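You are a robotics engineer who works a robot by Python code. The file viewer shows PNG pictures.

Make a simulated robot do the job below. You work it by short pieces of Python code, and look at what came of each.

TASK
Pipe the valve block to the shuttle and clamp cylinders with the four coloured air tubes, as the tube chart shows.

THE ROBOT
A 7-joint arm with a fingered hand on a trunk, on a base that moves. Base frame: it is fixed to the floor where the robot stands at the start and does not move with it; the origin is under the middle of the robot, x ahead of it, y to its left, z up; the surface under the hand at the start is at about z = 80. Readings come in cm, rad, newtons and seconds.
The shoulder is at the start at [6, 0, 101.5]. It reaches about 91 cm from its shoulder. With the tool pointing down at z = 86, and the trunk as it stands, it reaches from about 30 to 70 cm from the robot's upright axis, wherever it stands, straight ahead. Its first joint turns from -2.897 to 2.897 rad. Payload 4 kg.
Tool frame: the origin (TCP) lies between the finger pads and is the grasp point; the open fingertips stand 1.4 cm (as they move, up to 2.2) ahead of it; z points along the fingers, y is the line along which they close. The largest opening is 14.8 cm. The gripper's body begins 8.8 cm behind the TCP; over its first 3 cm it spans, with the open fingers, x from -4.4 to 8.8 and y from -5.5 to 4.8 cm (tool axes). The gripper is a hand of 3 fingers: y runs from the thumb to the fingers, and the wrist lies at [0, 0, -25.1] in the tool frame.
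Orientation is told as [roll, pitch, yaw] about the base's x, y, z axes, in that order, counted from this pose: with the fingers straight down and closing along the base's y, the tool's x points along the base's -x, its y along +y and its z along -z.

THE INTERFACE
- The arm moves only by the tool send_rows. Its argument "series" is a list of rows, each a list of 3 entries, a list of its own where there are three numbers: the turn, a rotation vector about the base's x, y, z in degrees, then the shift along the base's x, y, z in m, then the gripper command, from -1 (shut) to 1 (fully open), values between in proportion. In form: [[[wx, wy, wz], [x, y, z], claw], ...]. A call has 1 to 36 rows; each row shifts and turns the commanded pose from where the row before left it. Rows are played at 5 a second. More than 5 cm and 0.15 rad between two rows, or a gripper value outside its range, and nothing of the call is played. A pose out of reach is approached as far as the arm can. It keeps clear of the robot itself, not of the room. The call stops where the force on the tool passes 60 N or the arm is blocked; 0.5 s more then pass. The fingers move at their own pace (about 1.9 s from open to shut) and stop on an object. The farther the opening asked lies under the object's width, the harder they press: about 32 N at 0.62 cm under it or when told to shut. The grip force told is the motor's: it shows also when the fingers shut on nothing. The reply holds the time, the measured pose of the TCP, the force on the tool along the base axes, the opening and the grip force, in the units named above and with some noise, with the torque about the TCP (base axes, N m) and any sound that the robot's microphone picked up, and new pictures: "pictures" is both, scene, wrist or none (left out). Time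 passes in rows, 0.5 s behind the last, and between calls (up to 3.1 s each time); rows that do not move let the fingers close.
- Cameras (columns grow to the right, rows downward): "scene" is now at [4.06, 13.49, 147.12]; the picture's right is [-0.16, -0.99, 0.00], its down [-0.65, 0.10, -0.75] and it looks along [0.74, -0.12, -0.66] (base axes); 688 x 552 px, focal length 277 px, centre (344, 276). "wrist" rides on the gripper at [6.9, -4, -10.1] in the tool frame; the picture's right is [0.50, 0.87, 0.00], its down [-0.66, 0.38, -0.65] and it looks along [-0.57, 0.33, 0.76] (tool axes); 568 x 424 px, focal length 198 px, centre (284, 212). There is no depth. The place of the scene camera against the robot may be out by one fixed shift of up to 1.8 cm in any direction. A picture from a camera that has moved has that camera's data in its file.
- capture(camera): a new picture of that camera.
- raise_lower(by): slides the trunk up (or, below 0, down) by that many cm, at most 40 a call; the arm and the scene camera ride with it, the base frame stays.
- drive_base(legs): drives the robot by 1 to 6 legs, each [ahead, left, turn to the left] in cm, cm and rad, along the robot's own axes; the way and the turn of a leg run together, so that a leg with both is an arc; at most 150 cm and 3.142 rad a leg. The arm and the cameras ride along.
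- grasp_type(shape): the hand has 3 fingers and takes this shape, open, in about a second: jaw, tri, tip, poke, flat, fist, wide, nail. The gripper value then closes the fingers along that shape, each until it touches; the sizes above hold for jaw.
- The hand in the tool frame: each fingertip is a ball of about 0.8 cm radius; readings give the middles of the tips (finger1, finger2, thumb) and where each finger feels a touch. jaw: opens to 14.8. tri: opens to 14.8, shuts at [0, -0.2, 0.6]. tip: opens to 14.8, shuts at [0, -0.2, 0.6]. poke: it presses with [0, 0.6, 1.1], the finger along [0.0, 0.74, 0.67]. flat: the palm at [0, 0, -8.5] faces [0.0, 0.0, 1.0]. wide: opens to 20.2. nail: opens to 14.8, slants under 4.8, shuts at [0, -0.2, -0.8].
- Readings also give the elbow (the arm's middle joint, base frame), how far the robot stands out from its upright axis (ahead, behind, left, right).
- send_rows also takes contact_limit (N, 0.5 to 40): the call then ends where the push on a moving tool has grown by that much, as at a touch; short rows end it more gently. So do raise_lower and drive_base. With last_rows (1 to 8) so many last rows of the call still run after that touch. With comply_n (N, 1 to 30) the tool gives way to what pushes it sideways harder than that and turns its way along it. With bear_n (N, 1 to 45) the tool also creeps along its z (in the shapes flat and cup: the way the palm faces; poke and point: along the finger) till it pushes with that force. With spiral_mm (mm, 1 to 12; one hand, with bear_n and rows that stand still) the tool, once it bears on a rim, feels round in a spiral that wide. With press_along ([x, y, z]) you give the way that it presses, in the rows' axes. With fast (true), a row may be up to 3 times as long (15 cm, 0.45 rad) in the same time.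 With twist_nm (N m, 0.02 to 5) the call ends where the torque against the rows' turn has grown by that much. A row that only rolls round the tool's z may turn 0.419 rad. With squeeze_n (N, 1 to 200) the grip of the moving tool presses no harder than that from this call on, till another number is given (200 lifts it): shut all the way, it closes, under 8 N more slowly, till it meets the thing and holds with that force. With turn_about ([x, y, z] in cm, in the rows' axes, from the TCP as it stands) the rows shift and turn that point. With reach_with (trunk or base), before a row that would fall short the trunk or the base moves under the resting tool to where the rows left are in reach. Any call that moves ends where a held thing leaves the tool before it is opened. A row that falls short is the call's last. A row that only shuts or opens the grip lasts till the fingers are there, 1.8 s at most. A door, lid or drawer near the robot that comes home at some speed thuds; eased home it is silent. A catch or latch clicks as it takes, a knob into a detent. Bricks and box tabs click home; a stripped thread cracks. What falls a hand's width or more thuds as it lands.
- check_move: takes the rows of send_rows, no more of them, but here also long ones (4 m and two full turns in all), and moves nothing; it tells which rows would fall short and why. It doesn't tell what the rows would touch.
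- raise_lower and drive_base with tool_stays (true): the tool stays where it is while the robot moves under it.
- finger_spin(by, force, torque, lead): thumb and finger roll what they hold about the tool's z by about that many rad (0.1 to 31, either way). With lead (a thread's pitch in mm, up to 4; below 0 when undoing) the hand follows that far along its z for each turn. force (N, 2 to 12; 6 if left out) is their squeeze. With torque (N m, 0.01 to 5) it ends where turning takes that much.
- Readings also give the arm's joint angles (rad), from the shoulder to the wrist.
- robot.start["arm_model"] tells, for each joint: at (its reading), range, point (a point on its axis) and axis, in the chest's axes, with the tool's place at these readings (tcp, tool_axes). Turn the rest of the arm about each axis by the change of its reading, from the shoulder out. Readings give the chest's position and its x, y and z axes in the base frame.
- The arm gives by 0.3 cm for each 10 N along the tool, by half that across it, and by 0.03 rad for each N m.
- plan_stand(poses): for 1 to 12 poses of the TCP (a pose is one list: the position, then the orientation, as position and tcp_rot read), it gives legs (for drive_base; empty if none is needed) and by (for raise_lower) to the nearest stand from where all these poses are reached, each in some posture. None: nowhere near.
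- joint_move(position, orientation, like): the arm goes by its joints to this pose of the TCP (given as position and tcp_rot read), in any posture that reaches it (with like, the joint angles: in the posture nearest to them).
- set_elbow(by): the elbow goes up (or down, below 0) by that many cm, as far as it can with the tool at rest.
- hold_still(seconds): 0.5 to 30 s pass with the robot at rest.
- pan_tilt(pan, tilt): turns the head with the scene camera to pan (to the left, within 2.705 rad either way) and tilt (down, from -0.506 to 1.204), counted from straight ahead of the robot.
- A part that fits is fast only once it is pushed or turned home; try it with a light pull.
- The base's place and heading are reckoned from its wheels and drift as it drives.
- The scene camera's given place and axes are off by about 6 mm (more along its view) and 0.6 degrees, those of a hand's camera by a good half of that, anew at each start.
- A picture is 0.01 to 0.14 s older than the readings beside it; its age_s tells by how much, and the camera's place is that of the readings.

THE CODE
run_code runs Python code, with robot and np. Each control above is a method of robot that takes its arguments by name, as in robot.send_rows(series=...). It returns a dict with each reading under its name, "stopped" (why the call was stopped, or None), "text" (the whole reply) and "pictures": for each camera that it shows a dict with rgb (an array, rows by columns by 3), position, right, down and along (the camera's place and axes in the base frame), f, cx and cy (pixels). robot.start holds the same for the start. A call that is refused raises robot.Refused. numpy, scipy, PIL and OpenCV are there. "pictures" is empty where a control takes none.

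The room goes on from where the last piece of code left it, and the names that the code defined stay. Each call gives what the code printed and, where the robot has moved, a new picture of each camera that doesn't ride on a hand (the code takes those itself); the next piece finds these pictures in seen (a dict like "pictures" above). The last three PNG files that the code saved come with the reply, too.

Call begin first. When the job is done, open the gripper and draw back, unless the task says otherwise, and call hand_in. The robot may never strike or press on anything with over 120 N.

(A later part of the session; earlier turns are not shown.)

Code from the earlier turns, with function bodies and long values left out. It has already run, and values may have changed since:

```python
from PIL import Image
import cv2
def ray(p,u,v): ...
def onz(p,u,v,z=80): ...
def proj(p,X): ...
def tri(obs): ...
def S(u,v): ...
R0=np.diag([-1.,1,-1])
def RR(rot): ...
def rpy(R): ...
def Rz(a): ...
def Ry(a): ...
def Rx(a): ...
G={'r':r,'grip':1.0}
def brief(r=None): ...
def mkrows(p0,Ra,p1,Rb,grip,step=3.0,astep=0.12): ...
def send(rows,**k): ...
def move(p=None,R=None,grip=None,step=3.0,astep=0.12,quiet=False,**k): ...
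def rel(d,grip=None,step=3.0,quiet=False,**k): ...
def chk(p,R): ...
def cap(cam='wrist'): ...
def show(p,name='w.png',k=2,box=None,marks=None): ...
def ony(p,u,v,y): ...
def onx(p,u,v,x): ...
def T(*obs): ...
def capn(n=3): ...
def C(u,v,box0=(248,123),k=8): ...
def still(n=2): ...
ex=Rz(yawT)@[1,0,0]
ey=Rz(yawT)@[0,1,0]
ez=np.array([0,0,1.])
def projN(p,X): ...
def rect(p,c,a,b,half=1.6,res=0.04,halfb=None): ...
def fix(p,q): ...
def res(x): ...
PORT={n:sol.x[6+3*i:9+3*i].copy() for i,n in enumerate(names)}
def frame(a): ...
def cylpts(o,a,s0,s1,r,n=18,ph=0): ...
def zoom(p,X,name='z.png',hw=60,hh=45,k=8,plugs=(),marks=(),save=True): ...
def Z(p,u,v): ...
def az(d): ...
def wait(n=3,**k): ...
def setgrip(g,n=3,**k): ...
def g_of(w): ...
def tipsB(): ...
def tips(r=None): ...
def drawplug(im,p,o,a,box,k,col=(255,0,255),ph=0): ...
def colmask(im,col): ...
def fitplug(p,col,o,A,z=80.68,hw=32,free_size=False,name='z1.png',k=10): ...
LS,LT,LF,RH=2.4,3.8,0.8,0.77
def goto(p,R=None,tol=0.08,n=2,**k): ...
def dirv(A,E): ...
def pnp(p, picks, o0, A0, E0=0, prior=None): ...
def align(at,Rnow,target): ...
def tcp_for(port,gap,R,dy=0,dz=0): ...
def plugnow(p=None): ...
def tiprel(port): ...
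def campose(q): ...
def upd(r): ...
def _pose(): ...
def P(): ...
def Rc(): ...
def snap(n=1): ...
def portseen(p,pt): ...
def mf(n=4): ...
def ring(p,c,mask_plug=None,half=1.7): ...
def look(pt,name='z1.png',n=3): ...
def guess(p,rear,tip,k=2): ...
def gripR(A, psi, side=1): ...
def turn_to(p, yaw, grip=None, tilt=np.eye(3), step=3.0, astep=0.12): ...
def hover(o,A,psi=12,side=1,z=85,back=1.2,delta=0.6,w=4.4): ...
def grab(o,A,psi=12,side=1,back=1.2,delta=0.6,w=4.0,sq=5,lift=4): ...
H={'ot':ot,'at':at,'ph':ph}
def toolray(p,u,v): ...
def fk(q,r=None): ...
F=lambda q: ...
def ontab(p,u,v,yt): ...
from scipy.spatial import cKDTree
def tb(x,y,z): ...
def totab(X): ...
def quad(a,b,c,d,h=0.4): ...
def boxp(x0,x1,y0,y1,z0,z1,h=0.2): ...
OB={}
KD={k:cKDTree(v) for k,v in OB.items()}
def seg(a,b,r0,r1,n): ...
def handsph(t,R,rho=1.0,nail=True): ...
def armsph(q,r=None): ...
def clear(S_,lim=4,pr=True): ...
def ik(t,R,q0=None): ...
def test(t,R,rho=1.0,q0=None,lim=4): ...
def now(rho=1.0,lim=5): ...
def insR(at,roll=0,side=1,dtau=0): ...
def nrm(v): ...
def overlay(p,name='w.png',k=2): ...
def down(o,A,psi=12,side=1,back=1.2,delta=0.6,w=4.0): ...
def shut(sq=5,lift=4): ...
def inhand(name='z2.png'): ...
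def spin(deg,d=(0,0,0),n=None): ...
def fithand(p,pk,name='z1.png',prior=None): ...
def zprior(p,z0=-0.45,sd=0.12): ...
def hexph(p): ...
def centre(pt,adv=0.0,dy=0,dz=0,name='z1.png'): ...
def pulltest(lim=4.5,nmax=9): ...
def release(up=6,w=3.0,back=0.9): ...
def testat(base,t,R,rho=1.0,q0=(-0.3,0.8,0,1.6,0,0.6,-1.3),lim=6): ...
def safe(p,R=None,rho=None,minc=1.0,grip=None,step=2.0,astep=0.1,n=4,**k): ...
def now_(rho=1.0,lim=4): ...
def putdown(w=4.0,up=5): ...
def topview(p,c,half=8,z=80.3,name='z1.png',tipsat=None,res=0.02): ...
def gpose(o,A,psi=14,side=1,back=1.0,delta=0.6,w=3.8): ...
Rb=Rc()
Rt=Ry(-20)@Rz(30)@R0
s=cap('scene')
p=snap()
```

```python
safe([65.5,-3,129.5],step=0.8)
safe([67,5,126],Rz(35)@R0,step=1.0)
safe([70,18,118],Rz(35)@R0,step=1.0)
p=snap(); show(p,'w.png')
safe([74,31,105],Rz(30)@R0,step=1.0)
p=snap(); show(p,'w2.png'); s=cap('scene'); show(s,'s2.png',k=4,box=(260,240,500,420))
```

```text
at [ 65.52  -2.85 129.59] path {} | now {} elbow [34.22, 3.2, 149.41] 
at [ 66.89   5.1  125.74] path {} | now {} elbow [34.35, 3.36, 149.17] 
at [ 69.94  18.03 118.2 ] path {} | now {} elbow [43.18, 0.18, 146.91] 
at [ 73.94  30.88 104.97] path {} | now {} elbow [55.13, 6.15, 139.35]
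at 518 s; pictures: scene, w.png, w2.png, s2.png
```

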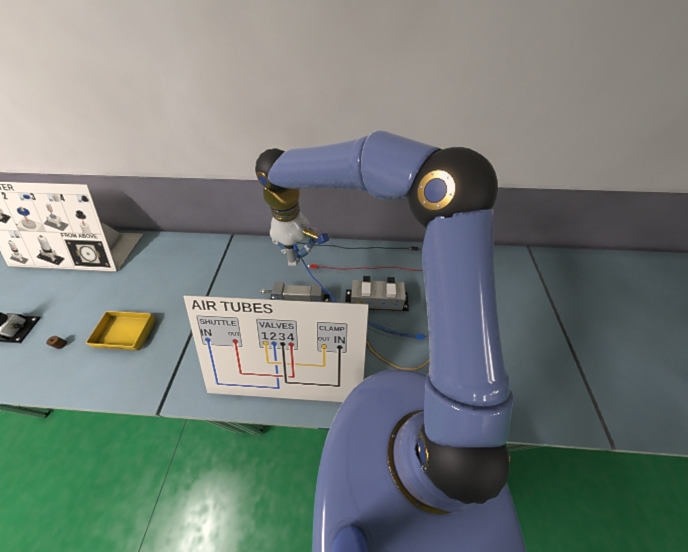

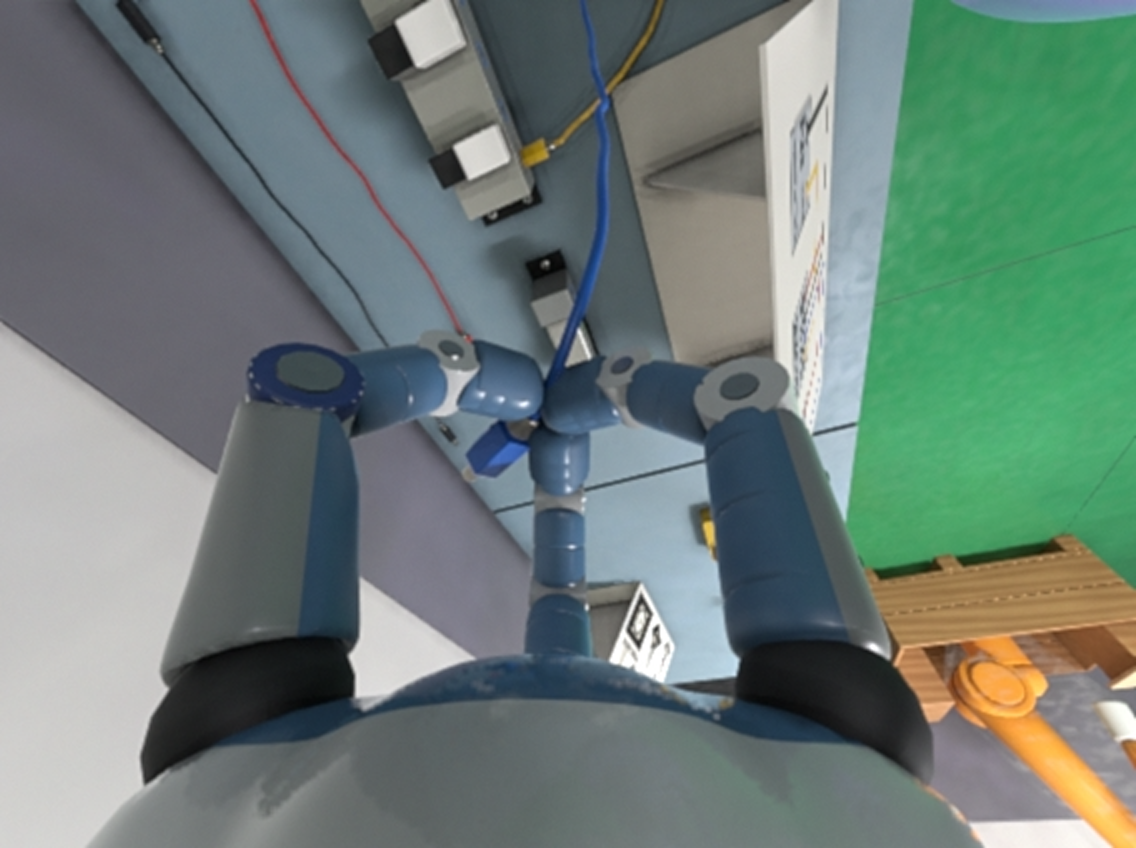

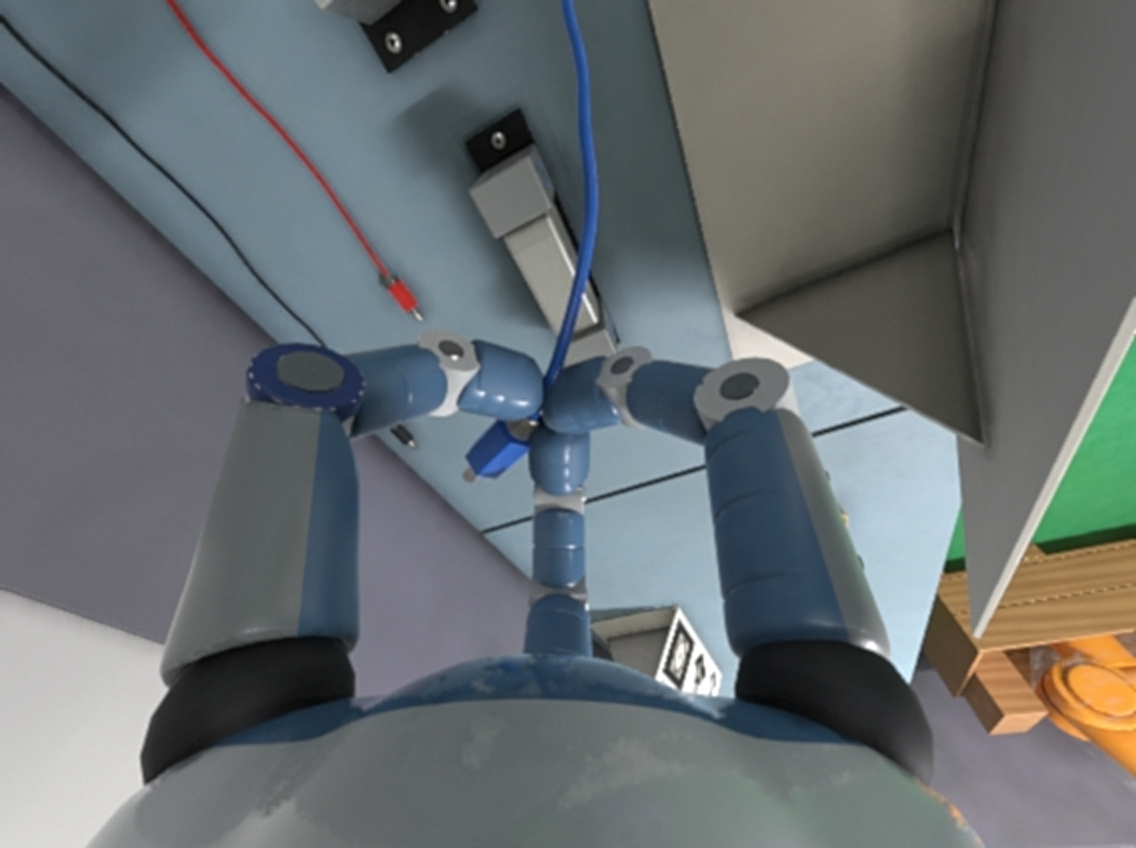

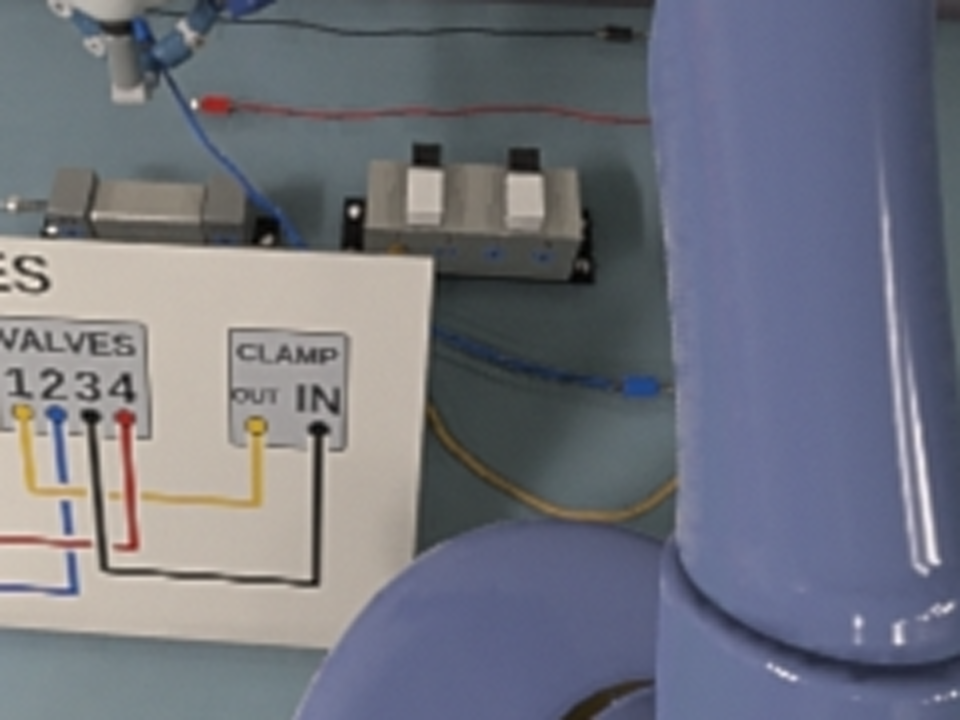

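```python
print([ontab(p,977/2,636/2,yy) for yy in (58.5,59.5)], totab(onz(p,977/2,636/2,106.5)), totab(onz(p,1133/2,303/2,106.5)), 'rib2 top',ontab(p,983/2,443/2,50.7), totab(onz(p,737/2,316/2,80.3)))
pt=PORT['sIN']
safe([73,39,94],Rz(12)@R0,step=1.0,astep=0.06)
p=inhand(); show(p,'w.png')
```

```text
[array([ 58.23,  58.5 , 106.57]), array([ 57.89,  59.5 , 106.28])] [ 58.15  58.74 106.5 ] [ 58.26  38.24 106.5 ] rib2 top [ 55.21  50.7  100.63] [60.87 51.15 80.3 ]
at [72.91 39.08 94.12] path {} | now {} elbow [58.06, 13.77, 132.97]
at 521 s; pictures: scene, z2.png, w.png
```

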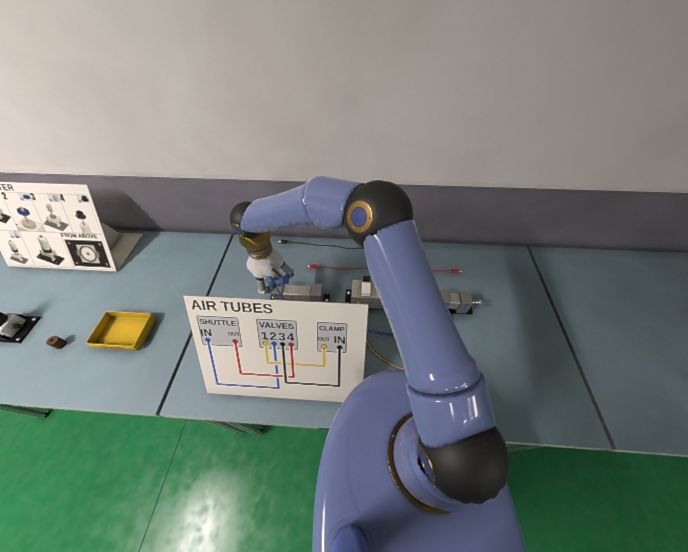

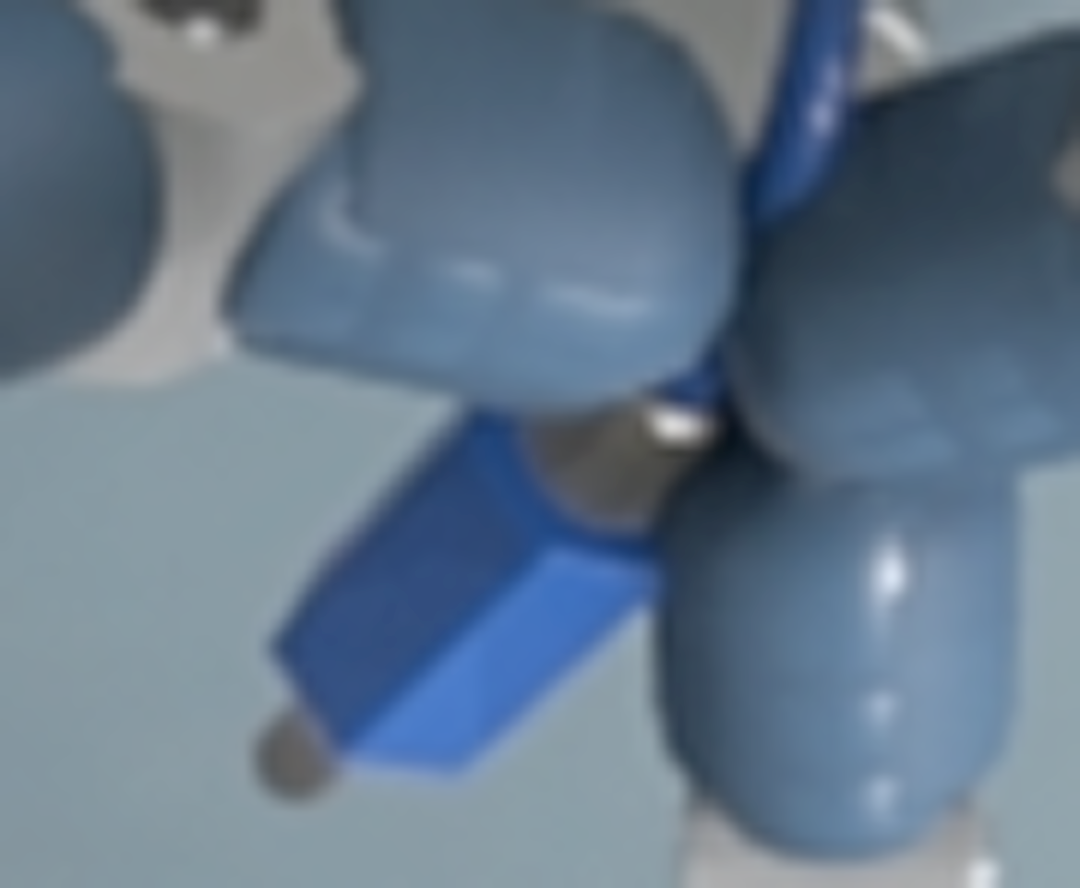

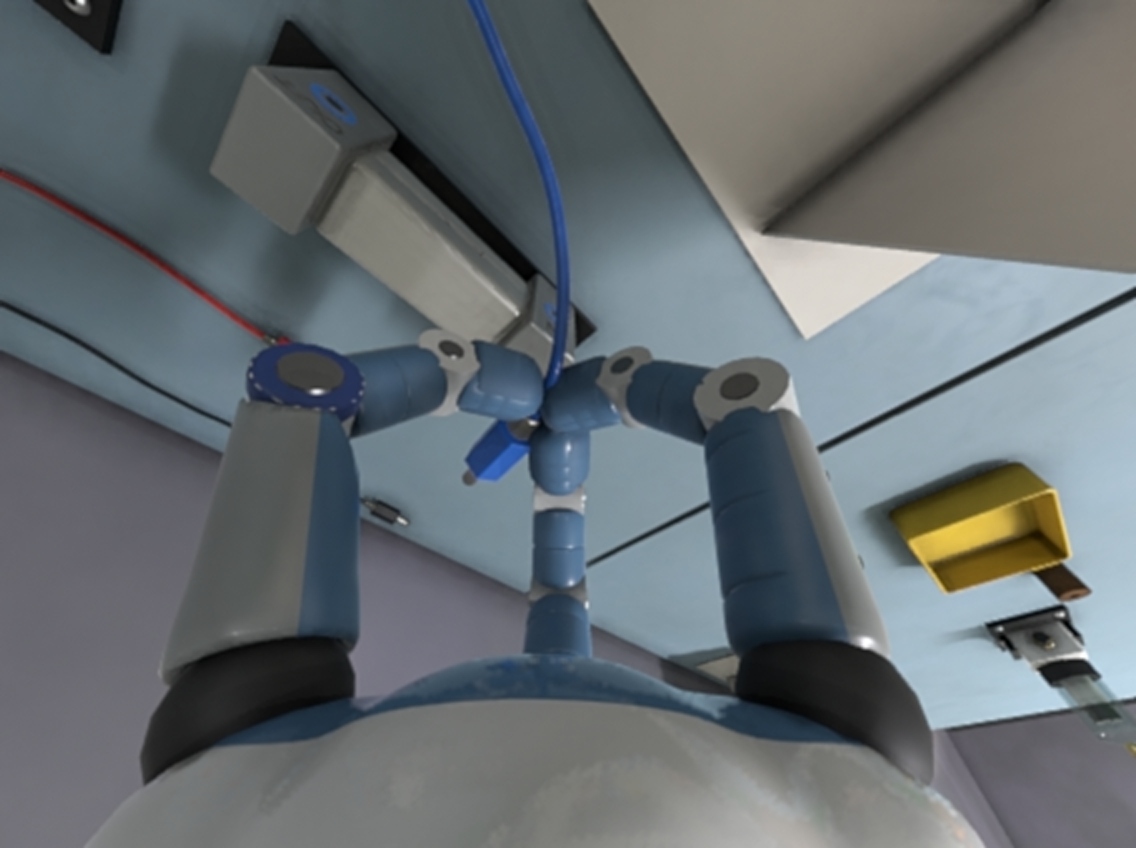

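```python
OB['chart']=np.vstack([quad((42.9,17,80),(42.9,59.3,80),(58.3,59.3,106.6),(58.3,17,106.6))]+[quad((43.5,y,80),(61,y,80),(55.2,y,101),(54.8,y,101)) for y in (26.0,26.8,50.5,51.3)])
KD['chart']=cKDTree(OB['chart'])
fithand(p,[(LS,0,270,652),(LS,1,340,765),(LS,2,462,776),(0,0,462,408),(0,1,548,547),(0,2,665,568)],prior=zprior(p,-0.5))
s=cap('scene'); box=(215,150,375,310); k=6
im=cv2.resize(np.ascontiguousarray(s['rgb'][box[1]:box[3],box[0]:box[2]]),None,fx=k,fy=k,interpolation=cv2.INTER_CUBIC)
S_={**handsph(P(),Rc(),1.0),**armsph(G['r']['joint angles'])}
for n_ in ('palm','cam','fore'):
    for c,r_ in S_[n_][::(2 if n_=='fore' else 1)]:
        u,v=proj(s,c); d=(c-s['position'])@s['along']
        cv2.circle(im,(int((u-box[0])*k),int((v-box[1])*k)),int(r_*s['f']/d*k),(0,255,0),1)
Image.fromarray(im).save('s.png')
```

```text
rear [74.37 38.65 94.63] az 6.8 el -6.2 rms 0.37 sd [0.08 0.05 0.1  0.55 0.75]
 in tool: rear [-1.33 -0.72 -0.52] axis [-0.99 -0.09  0.11] tip [-5.05 -1.04 -0.12]
 angle from finger2 34.9 tau 6.1 rear ahead 1.33
at 521 s; pictures: z1.png, s.png
```

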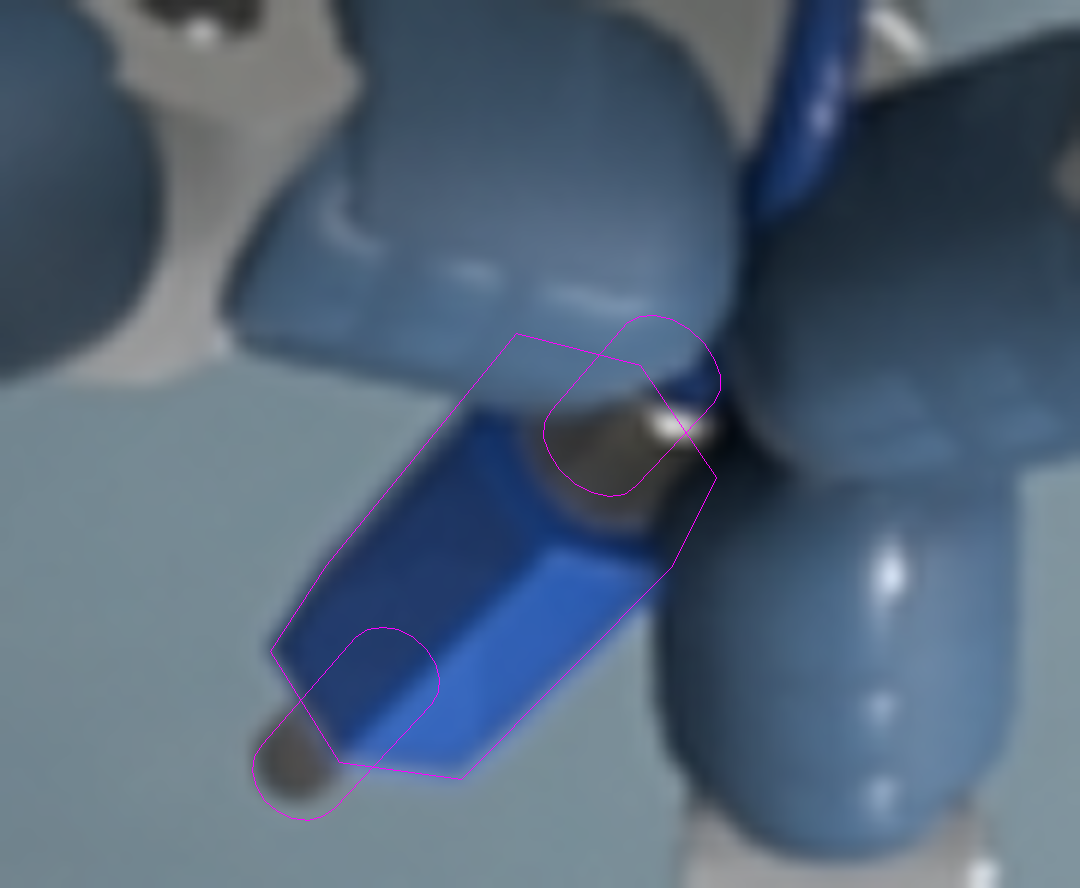

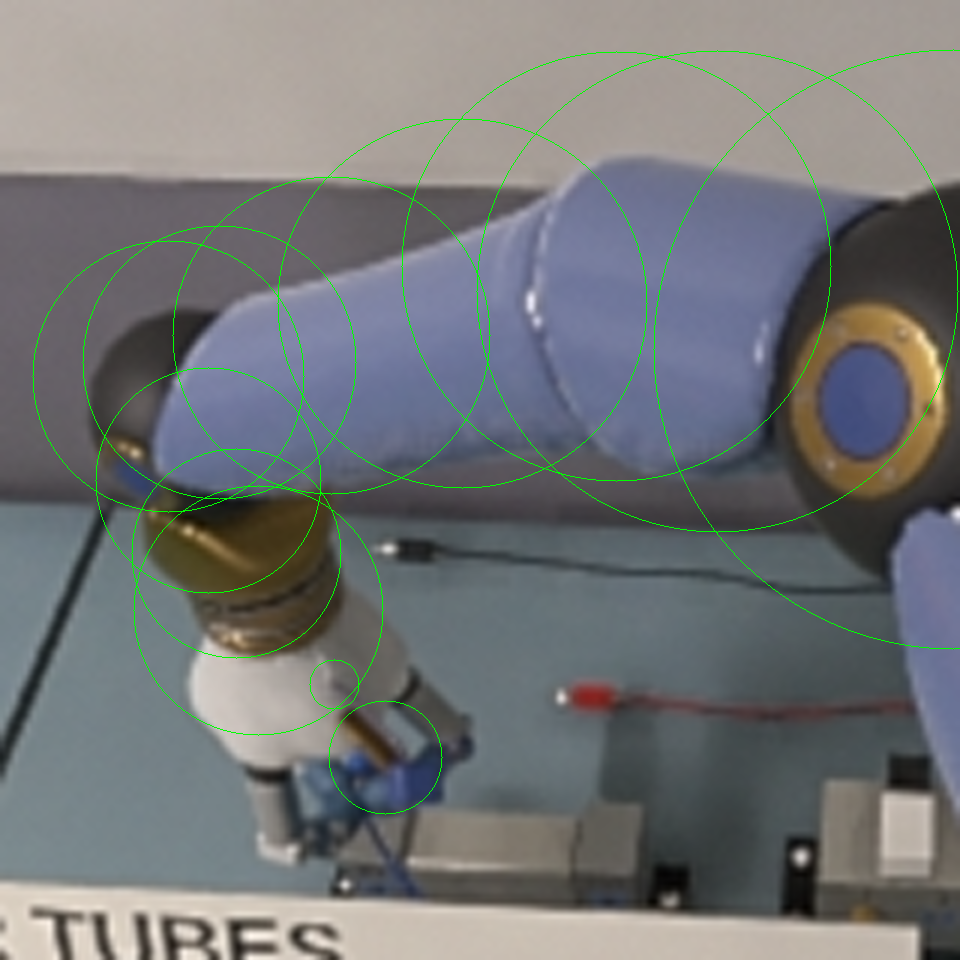

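```python
_hs=handsph
def handsph(t,R,rho=1.0,nail=True):
    S_=_hs(t,R,rho,nail)
    S_['palm']=[(t+R@np.array(c,float),r_) for c,r_ in [([0,0,-12],5.0),([0,0,-16],3.4),([0,0,-18.5],3.5),([0,0,-21],3.8),([0,0,-23],3.8),([0,0,-25.1],3.8)]]
    return S_
def armsph(q,r=None):
    pts,_=fk(q,r); return {'upper':seg(pts[1],pts[3],6.0,6.0,8),'fore':seg(pts[3],pts[4],6.5,5.2,4)+seg(pts[4],pts[5],4.8,3.8,12)}
Ri=insR(H['at'],3,dtau=-2)
for gap in (-1.55,0.9): test(tcp_for(pt,gap,Ri),Ri,lim=3)
safe(tcp_for(pt,-0.5,Ri,dz=6.5),Ri,step=1.0,astep=0.05)
safe(tcp_for(pt,0.9,Ri,dz=4.2),Ri,step=0.6,contact_limit=4)
safe(tcp_for(pt,0.9,Ri),Ri,step=0.6,contact_limit=4); wait(2); brief()
G['yaw']=0
p,X,e=look(pt,'z1.png'); show(p,'w.png'); p=inhand()
```

```text
ik err 0.01 [-0.43  1.05  0.52  1.49 -0.74  0.71 -0.32] elbow [ 58.3   17.49 129.55] clear {'f2-shuttle': 0.3, 'th-shuttle': 2.6}
ik err 0.01 [-0.47  1.01  0.5   1.57 -0.74  0.66 -0.26] elbow [ 57.38  18.06 130.67] clear {'palm-chart': 1.9, 'f1-chart': 2.1, 'f2-shuttle': 1.9, 'fore-chart': 2.1}
at [70.3  41.1  90.16] path {'cam-chart': 1.7} | now {'cam-chart': 1.8} elbow [57.02, 15.47, 133.29] 
at [68.32 41.12 87.68] path {'cam-chart': 1.6, 'palm-chart': 2.4, 'f1-chart': 2.8, 'f2-shuttle': 3.6} | now {'palm-chart': 2.1, 'cam-chart': 1.3, 'f1-chart': 2.6, 'f2-shuttle': 3.8} elbow [56.79, 16.28, 133.06] 
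at [68.89 41.16 83.48] path {'palm-chart': 1.9, 'cam-chart': 1.5, 'f1-chart': 2.1, 'f2-shuttle': 1.9, 'fore-chart': 2.1} | now {'palm-chart': 2.1, 'cam-chart': 3.9, 'f1-chart': 2.2, 'f2-shuttle': 1.8, 'fore-chart': 2.3} elbow [57.67, 17.44, 130.28] 
t 526.6 pos [68.86, 41.08, 83.48] rot [0.048, -0.076, 0.013] F [0.3, 0.0, -0.2] T [-0.02, -0.01, -0.03] w 0.52 ff 4.1 stop None
    mean force [-0.28, 0.54, 0.01]
    touch [None, None, [-0.45, -0.93, -0.73]]
    joints allow a turn about the tool's z of [4.538, -2.967]
ring [74.63 40.15 84.06] score 0.98 model tip rel [-0.69 -0.03 -0.12]
at 527 s; pictures: scene, z1.png, w.png, z2.png
```

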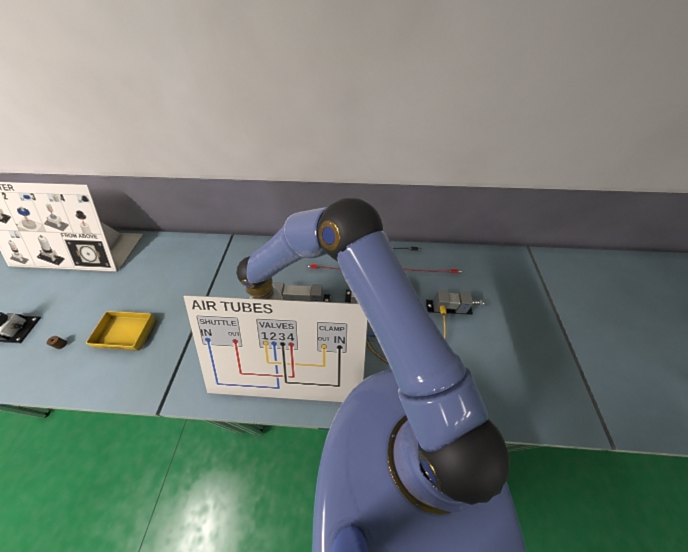

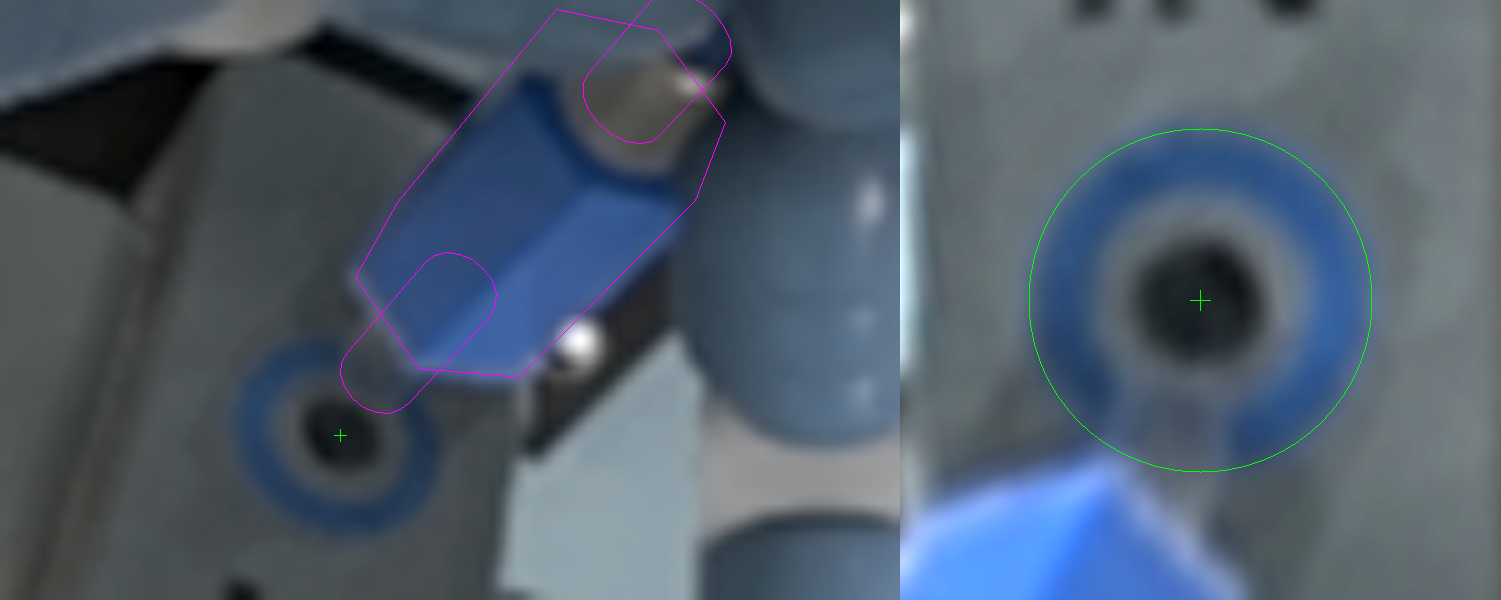

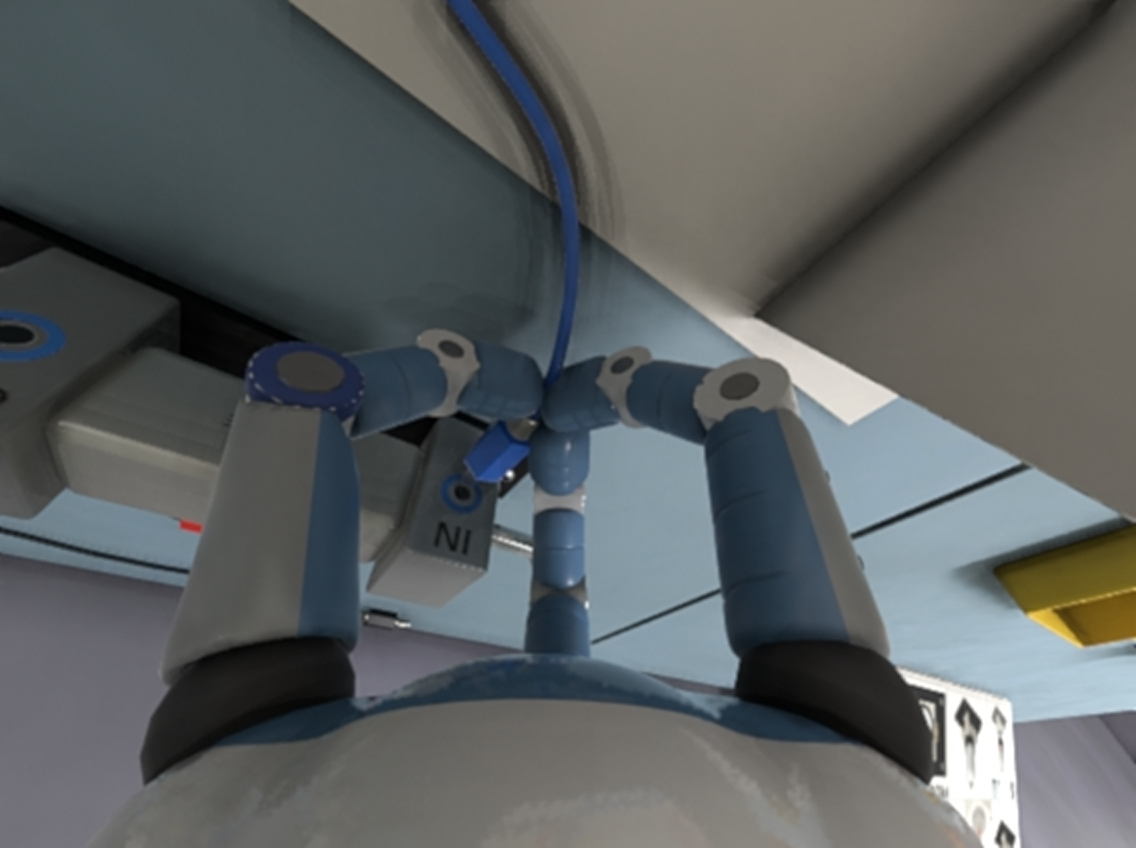

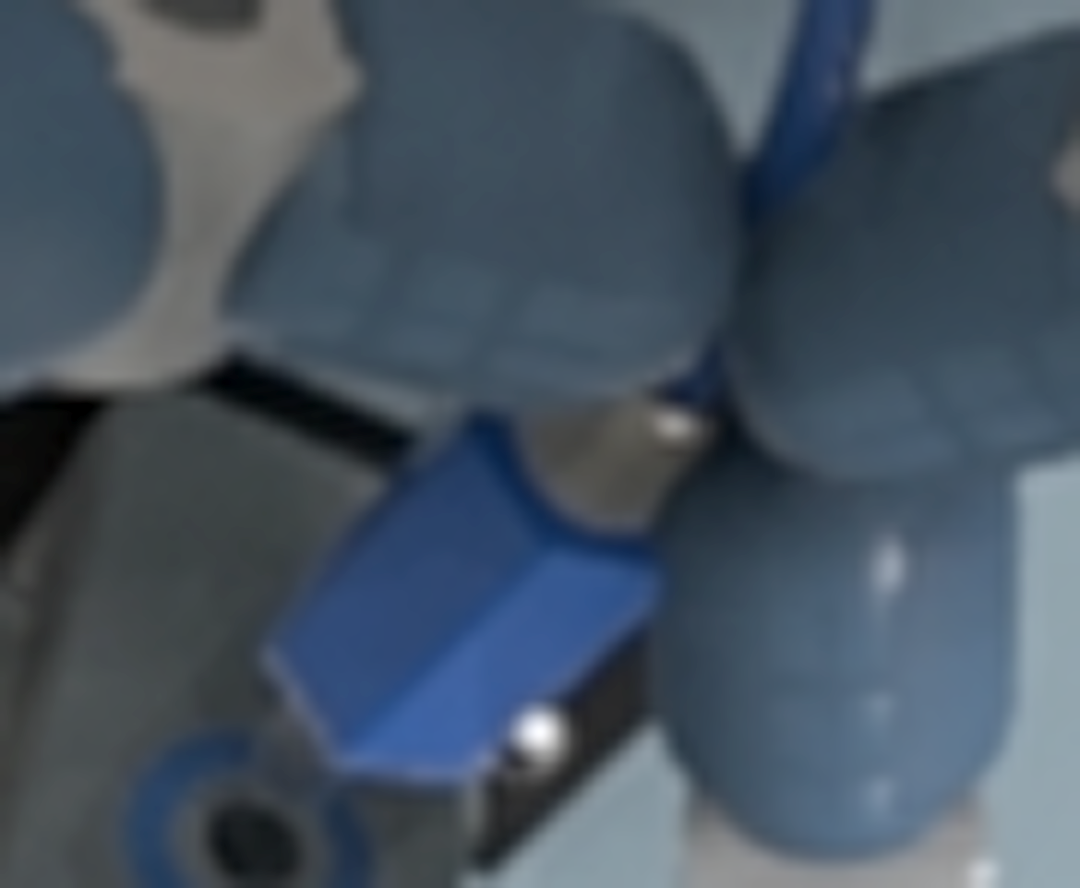

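```python
fithand(p,[(LS,0,262,657),(LS,1,336,772),(LS,2,460,783),(0,0,462,412),(0,1,548,550),(0,2,665,572)],name=None,prior=zprior(p,-0.5))
e=centre(pt,0.25)
p,X,e=look(pt,'z1.png')
if np.hypot(e[1],e[2])>0.1: rel(-ey*e[1]*0.7-ez*e[2]*0.7,quiet=True)
r=rel(ex*1.2,step=0.1,contact_limit=2); tips(); print(mf())
p,X,e=look(pt,'z2.png')
```

```text
rear [70.2  40.41 84.11] az -4.3 el -1.4 rms 0.36 sd [0.1  0.04 0.09 0.56 0.75]
 in tool: rear [-1.33 -0.72 -0.55] axis [-0.99 -0.09  0.09] tip [-5.05 -1.07 -0.19]
 angle from finger2 35.4 tau 5.4 rear ahead 1.34
ring [74.63 40.15 84.06] score 0.98 model tip rel [-0.69 -0.07 -0.04]
ring [74.62 39.97 84.16] score 0.97 model tip rel [-0.39 -0.03 -0.09]
t 529.8 pos [69.95, 41.16, 83.59] rot [0.05, -0.075, 0.015] F [-1.1, -0.4, 0.6] T [-0.02, -0.03, -0.01] w 0.51 ff 5.0 stop stopped in row 11: the force on the tool changed by as much as was asked; the commanded pose now lies on the row's line, as far along as the tool got
    touch [None, None, [-0.5, -0.91, -0.7]]
    joints allow a turn about the tool's z of [4.538, -2.967]
    stopped in row 11 the force on the tool changed by as much as was asked; the commanded pose now lies on the row's line, as far along as the tool got
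   tips [[0.33, 0.16, -0.76], [-0.9, 0.59, -0.87], [0.03, -1.37, -0.8]] touch [None, None, [-0.5, -0.91, -0.7]]
[-1.2  -0.03 -0.29]
ring [74.63 40.13 84.  ] score 0.98 model tip rel [ 0.3  -0.07 -0.01]
at 531 s; pictures: scene, z1.png, z2.png
```

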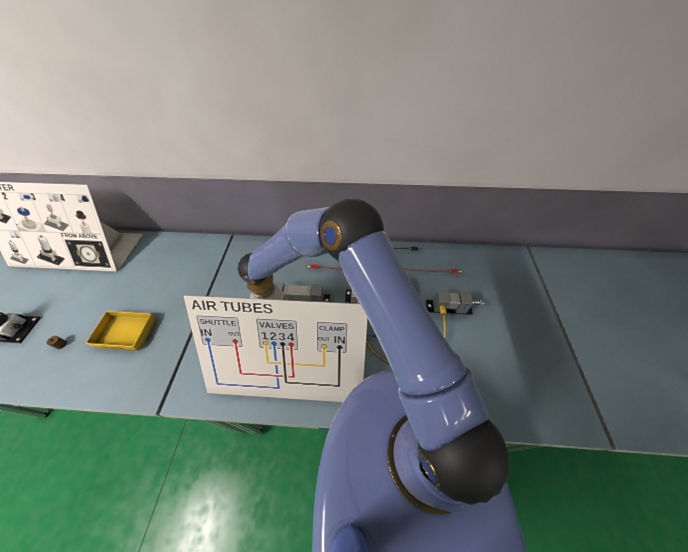

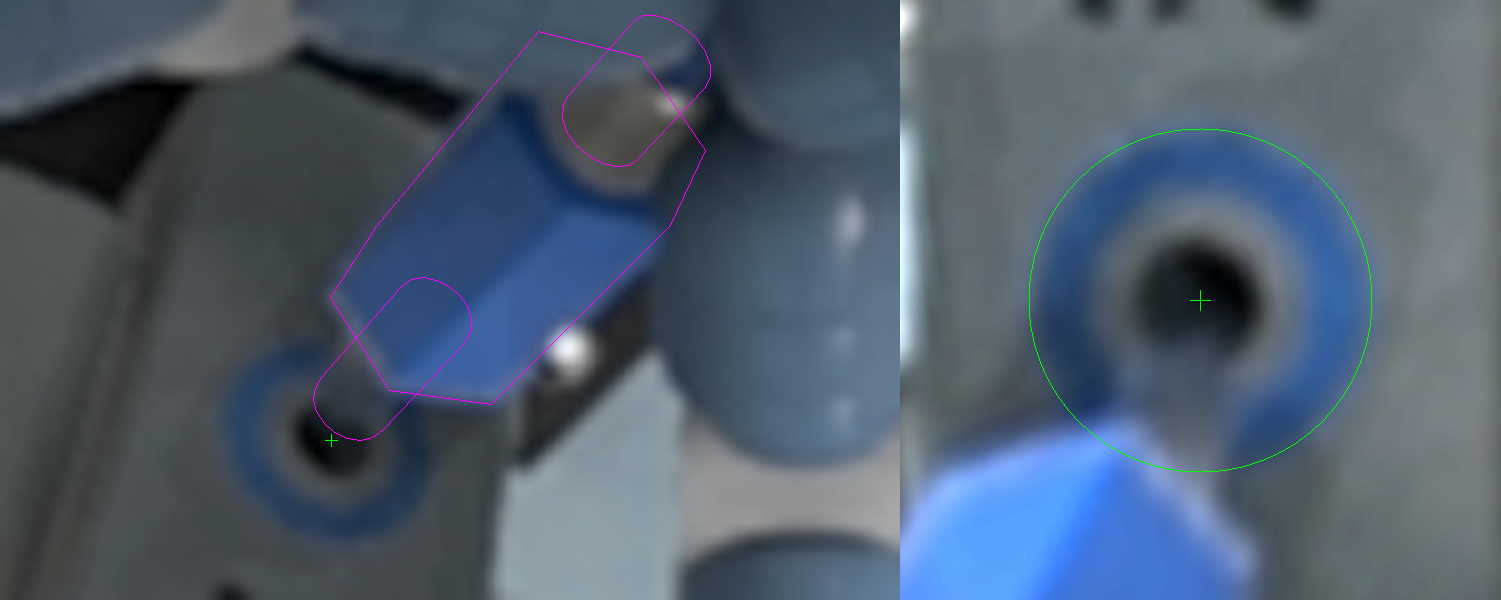

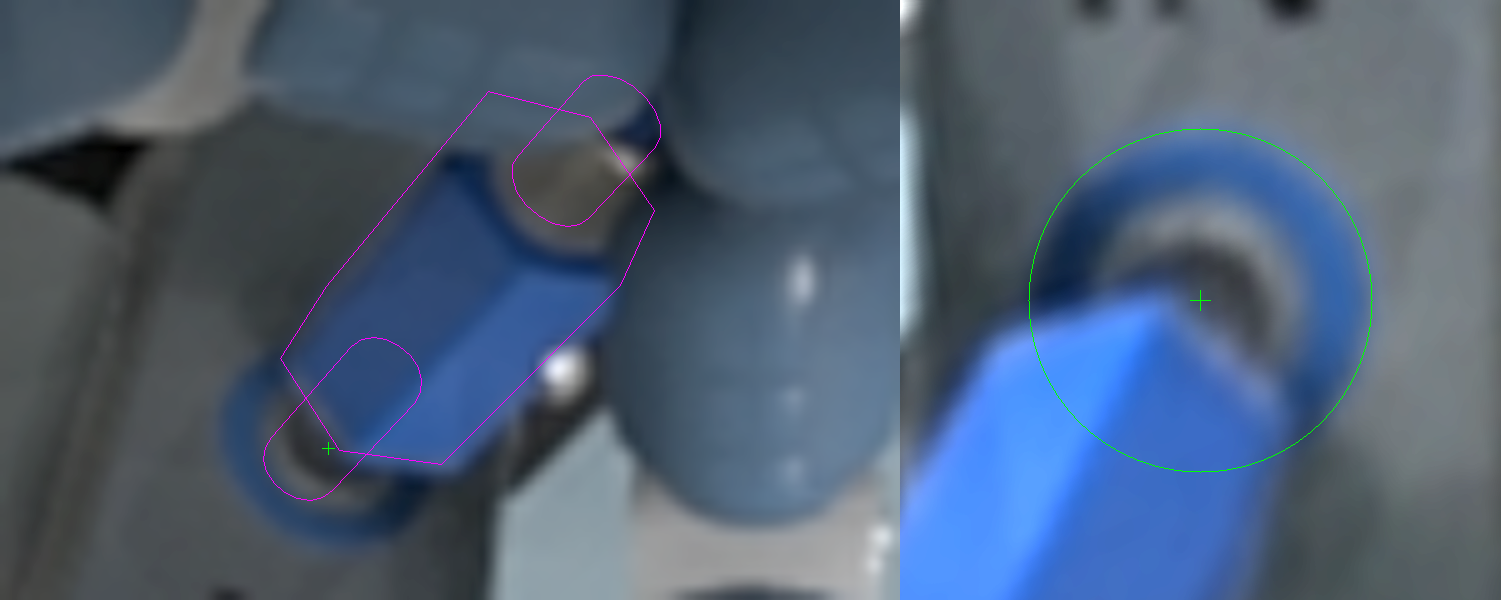

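```python
def pushhome(pt):
    r=setgrip(-1,3,squeeze_n=15)
    r=rel(ex*1.4,step=0.1,contact_limit=9); tips(); f=mf(); print(f,now_(0.9))
    p=snap(3); i1=zoom(p,pt-ex*2,hw=50,hh=40,k=7,marks=[pt],save=False)
    if 'heard' not in r:
        r=rel(ex*1.4,step=0.1,contact_limit=max(8,18+f[0])); tips(); print(mf(),now_(0.9))
    p=snap(3); i2=zoom(p,pt-ex*2,hw=50,hh=40,k=7,marks=[pt],save=False)
    Image.fromarray(np.hstack([i1,i2])).save('z1.png')
rel(ey*0.05,quiet=True); pushhome(pt)
```

```text
t 534.6 pos [70.32, 41.11, 83.55] rot [0.049, -0.076, 0.012] F [-4.1, -0.5, -0.1] T [0.01, -0.05, -0.05] w 0.13 ff 14.6 stop stopped in row 11: the force on the tool changed by as much as was asked; the commanded pose now lies on the row's line, as far along as the tool got
    touch [None, None, [-0.33, -0.76, -0.79]]
    joints allow a turn about the tool's z of [4.538, -2.967]
    stopped in row 11 the force on the tool changed by as much as was asked; the commanded pose now lies on the row's line, as far along as the tool got
   tips [[0.24, 0.04, -0.9], [-0.75, 0.39, -0.94], [0.01, -1.11, -0.94]] touch [None, None, [-0.33, -0.76, -0.79]]
[-3.89 -0.05 -0.14] {'palm-chart': 3.6, 'f1-chart': 3.3, 'f2-shuttle': 0.6, 'th-shuttle': 3.3, 'fore-chart': 3.7}
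t 538.0 pos [70.81, 40.91, 83.54] rot [0.049, -0.076, 0.012] F [-2.1, 0.9, -0.5] T [0.0, -0.01, -0.03] w 0.02 ff 14.9 stop stopped in row 10: the force on the tool changed by as much as was asked; the commanded pose now lies on the row's line, as far along as the tool got
    touch [None, None, [-0.07, -0.56, -0.48]]
    joints allow a turn about the tool's z of [4.538, -2.967]
    heard snap
    stopped in row 10 the force on the tool changed by as much as was asked; the commanded pose now lies on the row's line, as far along as the tool got
   tips [[0.15, -0.13, -0.89], [-0.57, 0.58, -0.87], [0.01, -1.11, -0.94]] touch [None, None, [-0.07, -0.56, -0.48]]
[-0.73 -0.57 -0.29] {'f1-chart': 3.6, 'f1-shuttle': 3.9, 'f2-shuttle': 0.3, 'th-shuttle': 2.9}
at 539 s; pictures: scene, z1.png
```

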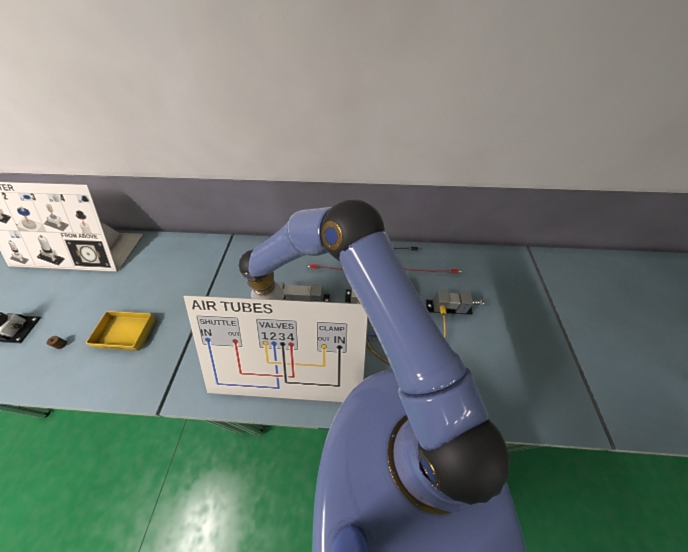

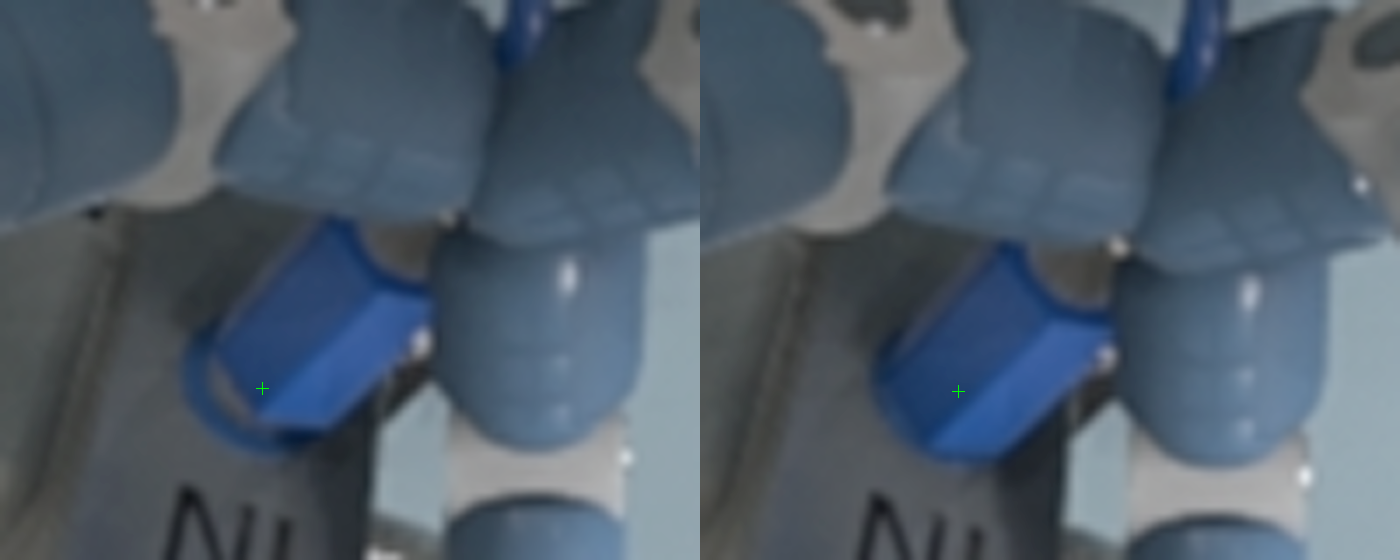

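```python
f=pulltest()
p=snap(3); i1=zoom(p,pt-ex*2,hw=50,hh=40,k=6,marks=[pt],save=False)
release(up=3.5,back=0.7)
safe(P()+[3,0,5],Rz(0)@R0,step=1.0,contact_limit=4)
r=setgrip(g_of(7),4)
p=snap(3); i2=zoom(p,pt-ex*2,hw=50,hh=40,k=6,marks=[pt],save=False); show(p,'w.png')
Image.fromarray(np.hstack([i1,i2])).save('z1.png')
```

```text
[ 1.83 -0.22  0.27] [ 5.84  0.13 -0.73] 
   tips [[1.96, 1.16, -0.8], [-1.99, 1.22, -0.78], [0.0, -2.3, -0.76]] touch None
clear {'palm-chart': 3.0, 'cam-chart': 2.6, 'f1-chart': 3.1, 'f2-shuttle': 2.0, 'th-shuttle': 4.3, 'fore-chart': 4.4}
at [72.33 40.78 91.95] path {'palm-chart': 3.4, 'cam-chart': 2.7, 'f1-chart': 3.4, 'f2-shuttle': 2.2} | now {'cam-chart': 2.8} elbow [57.81, 16.04, 131.89]
at 553 s; pictures: scene, w.png, z1.png
```

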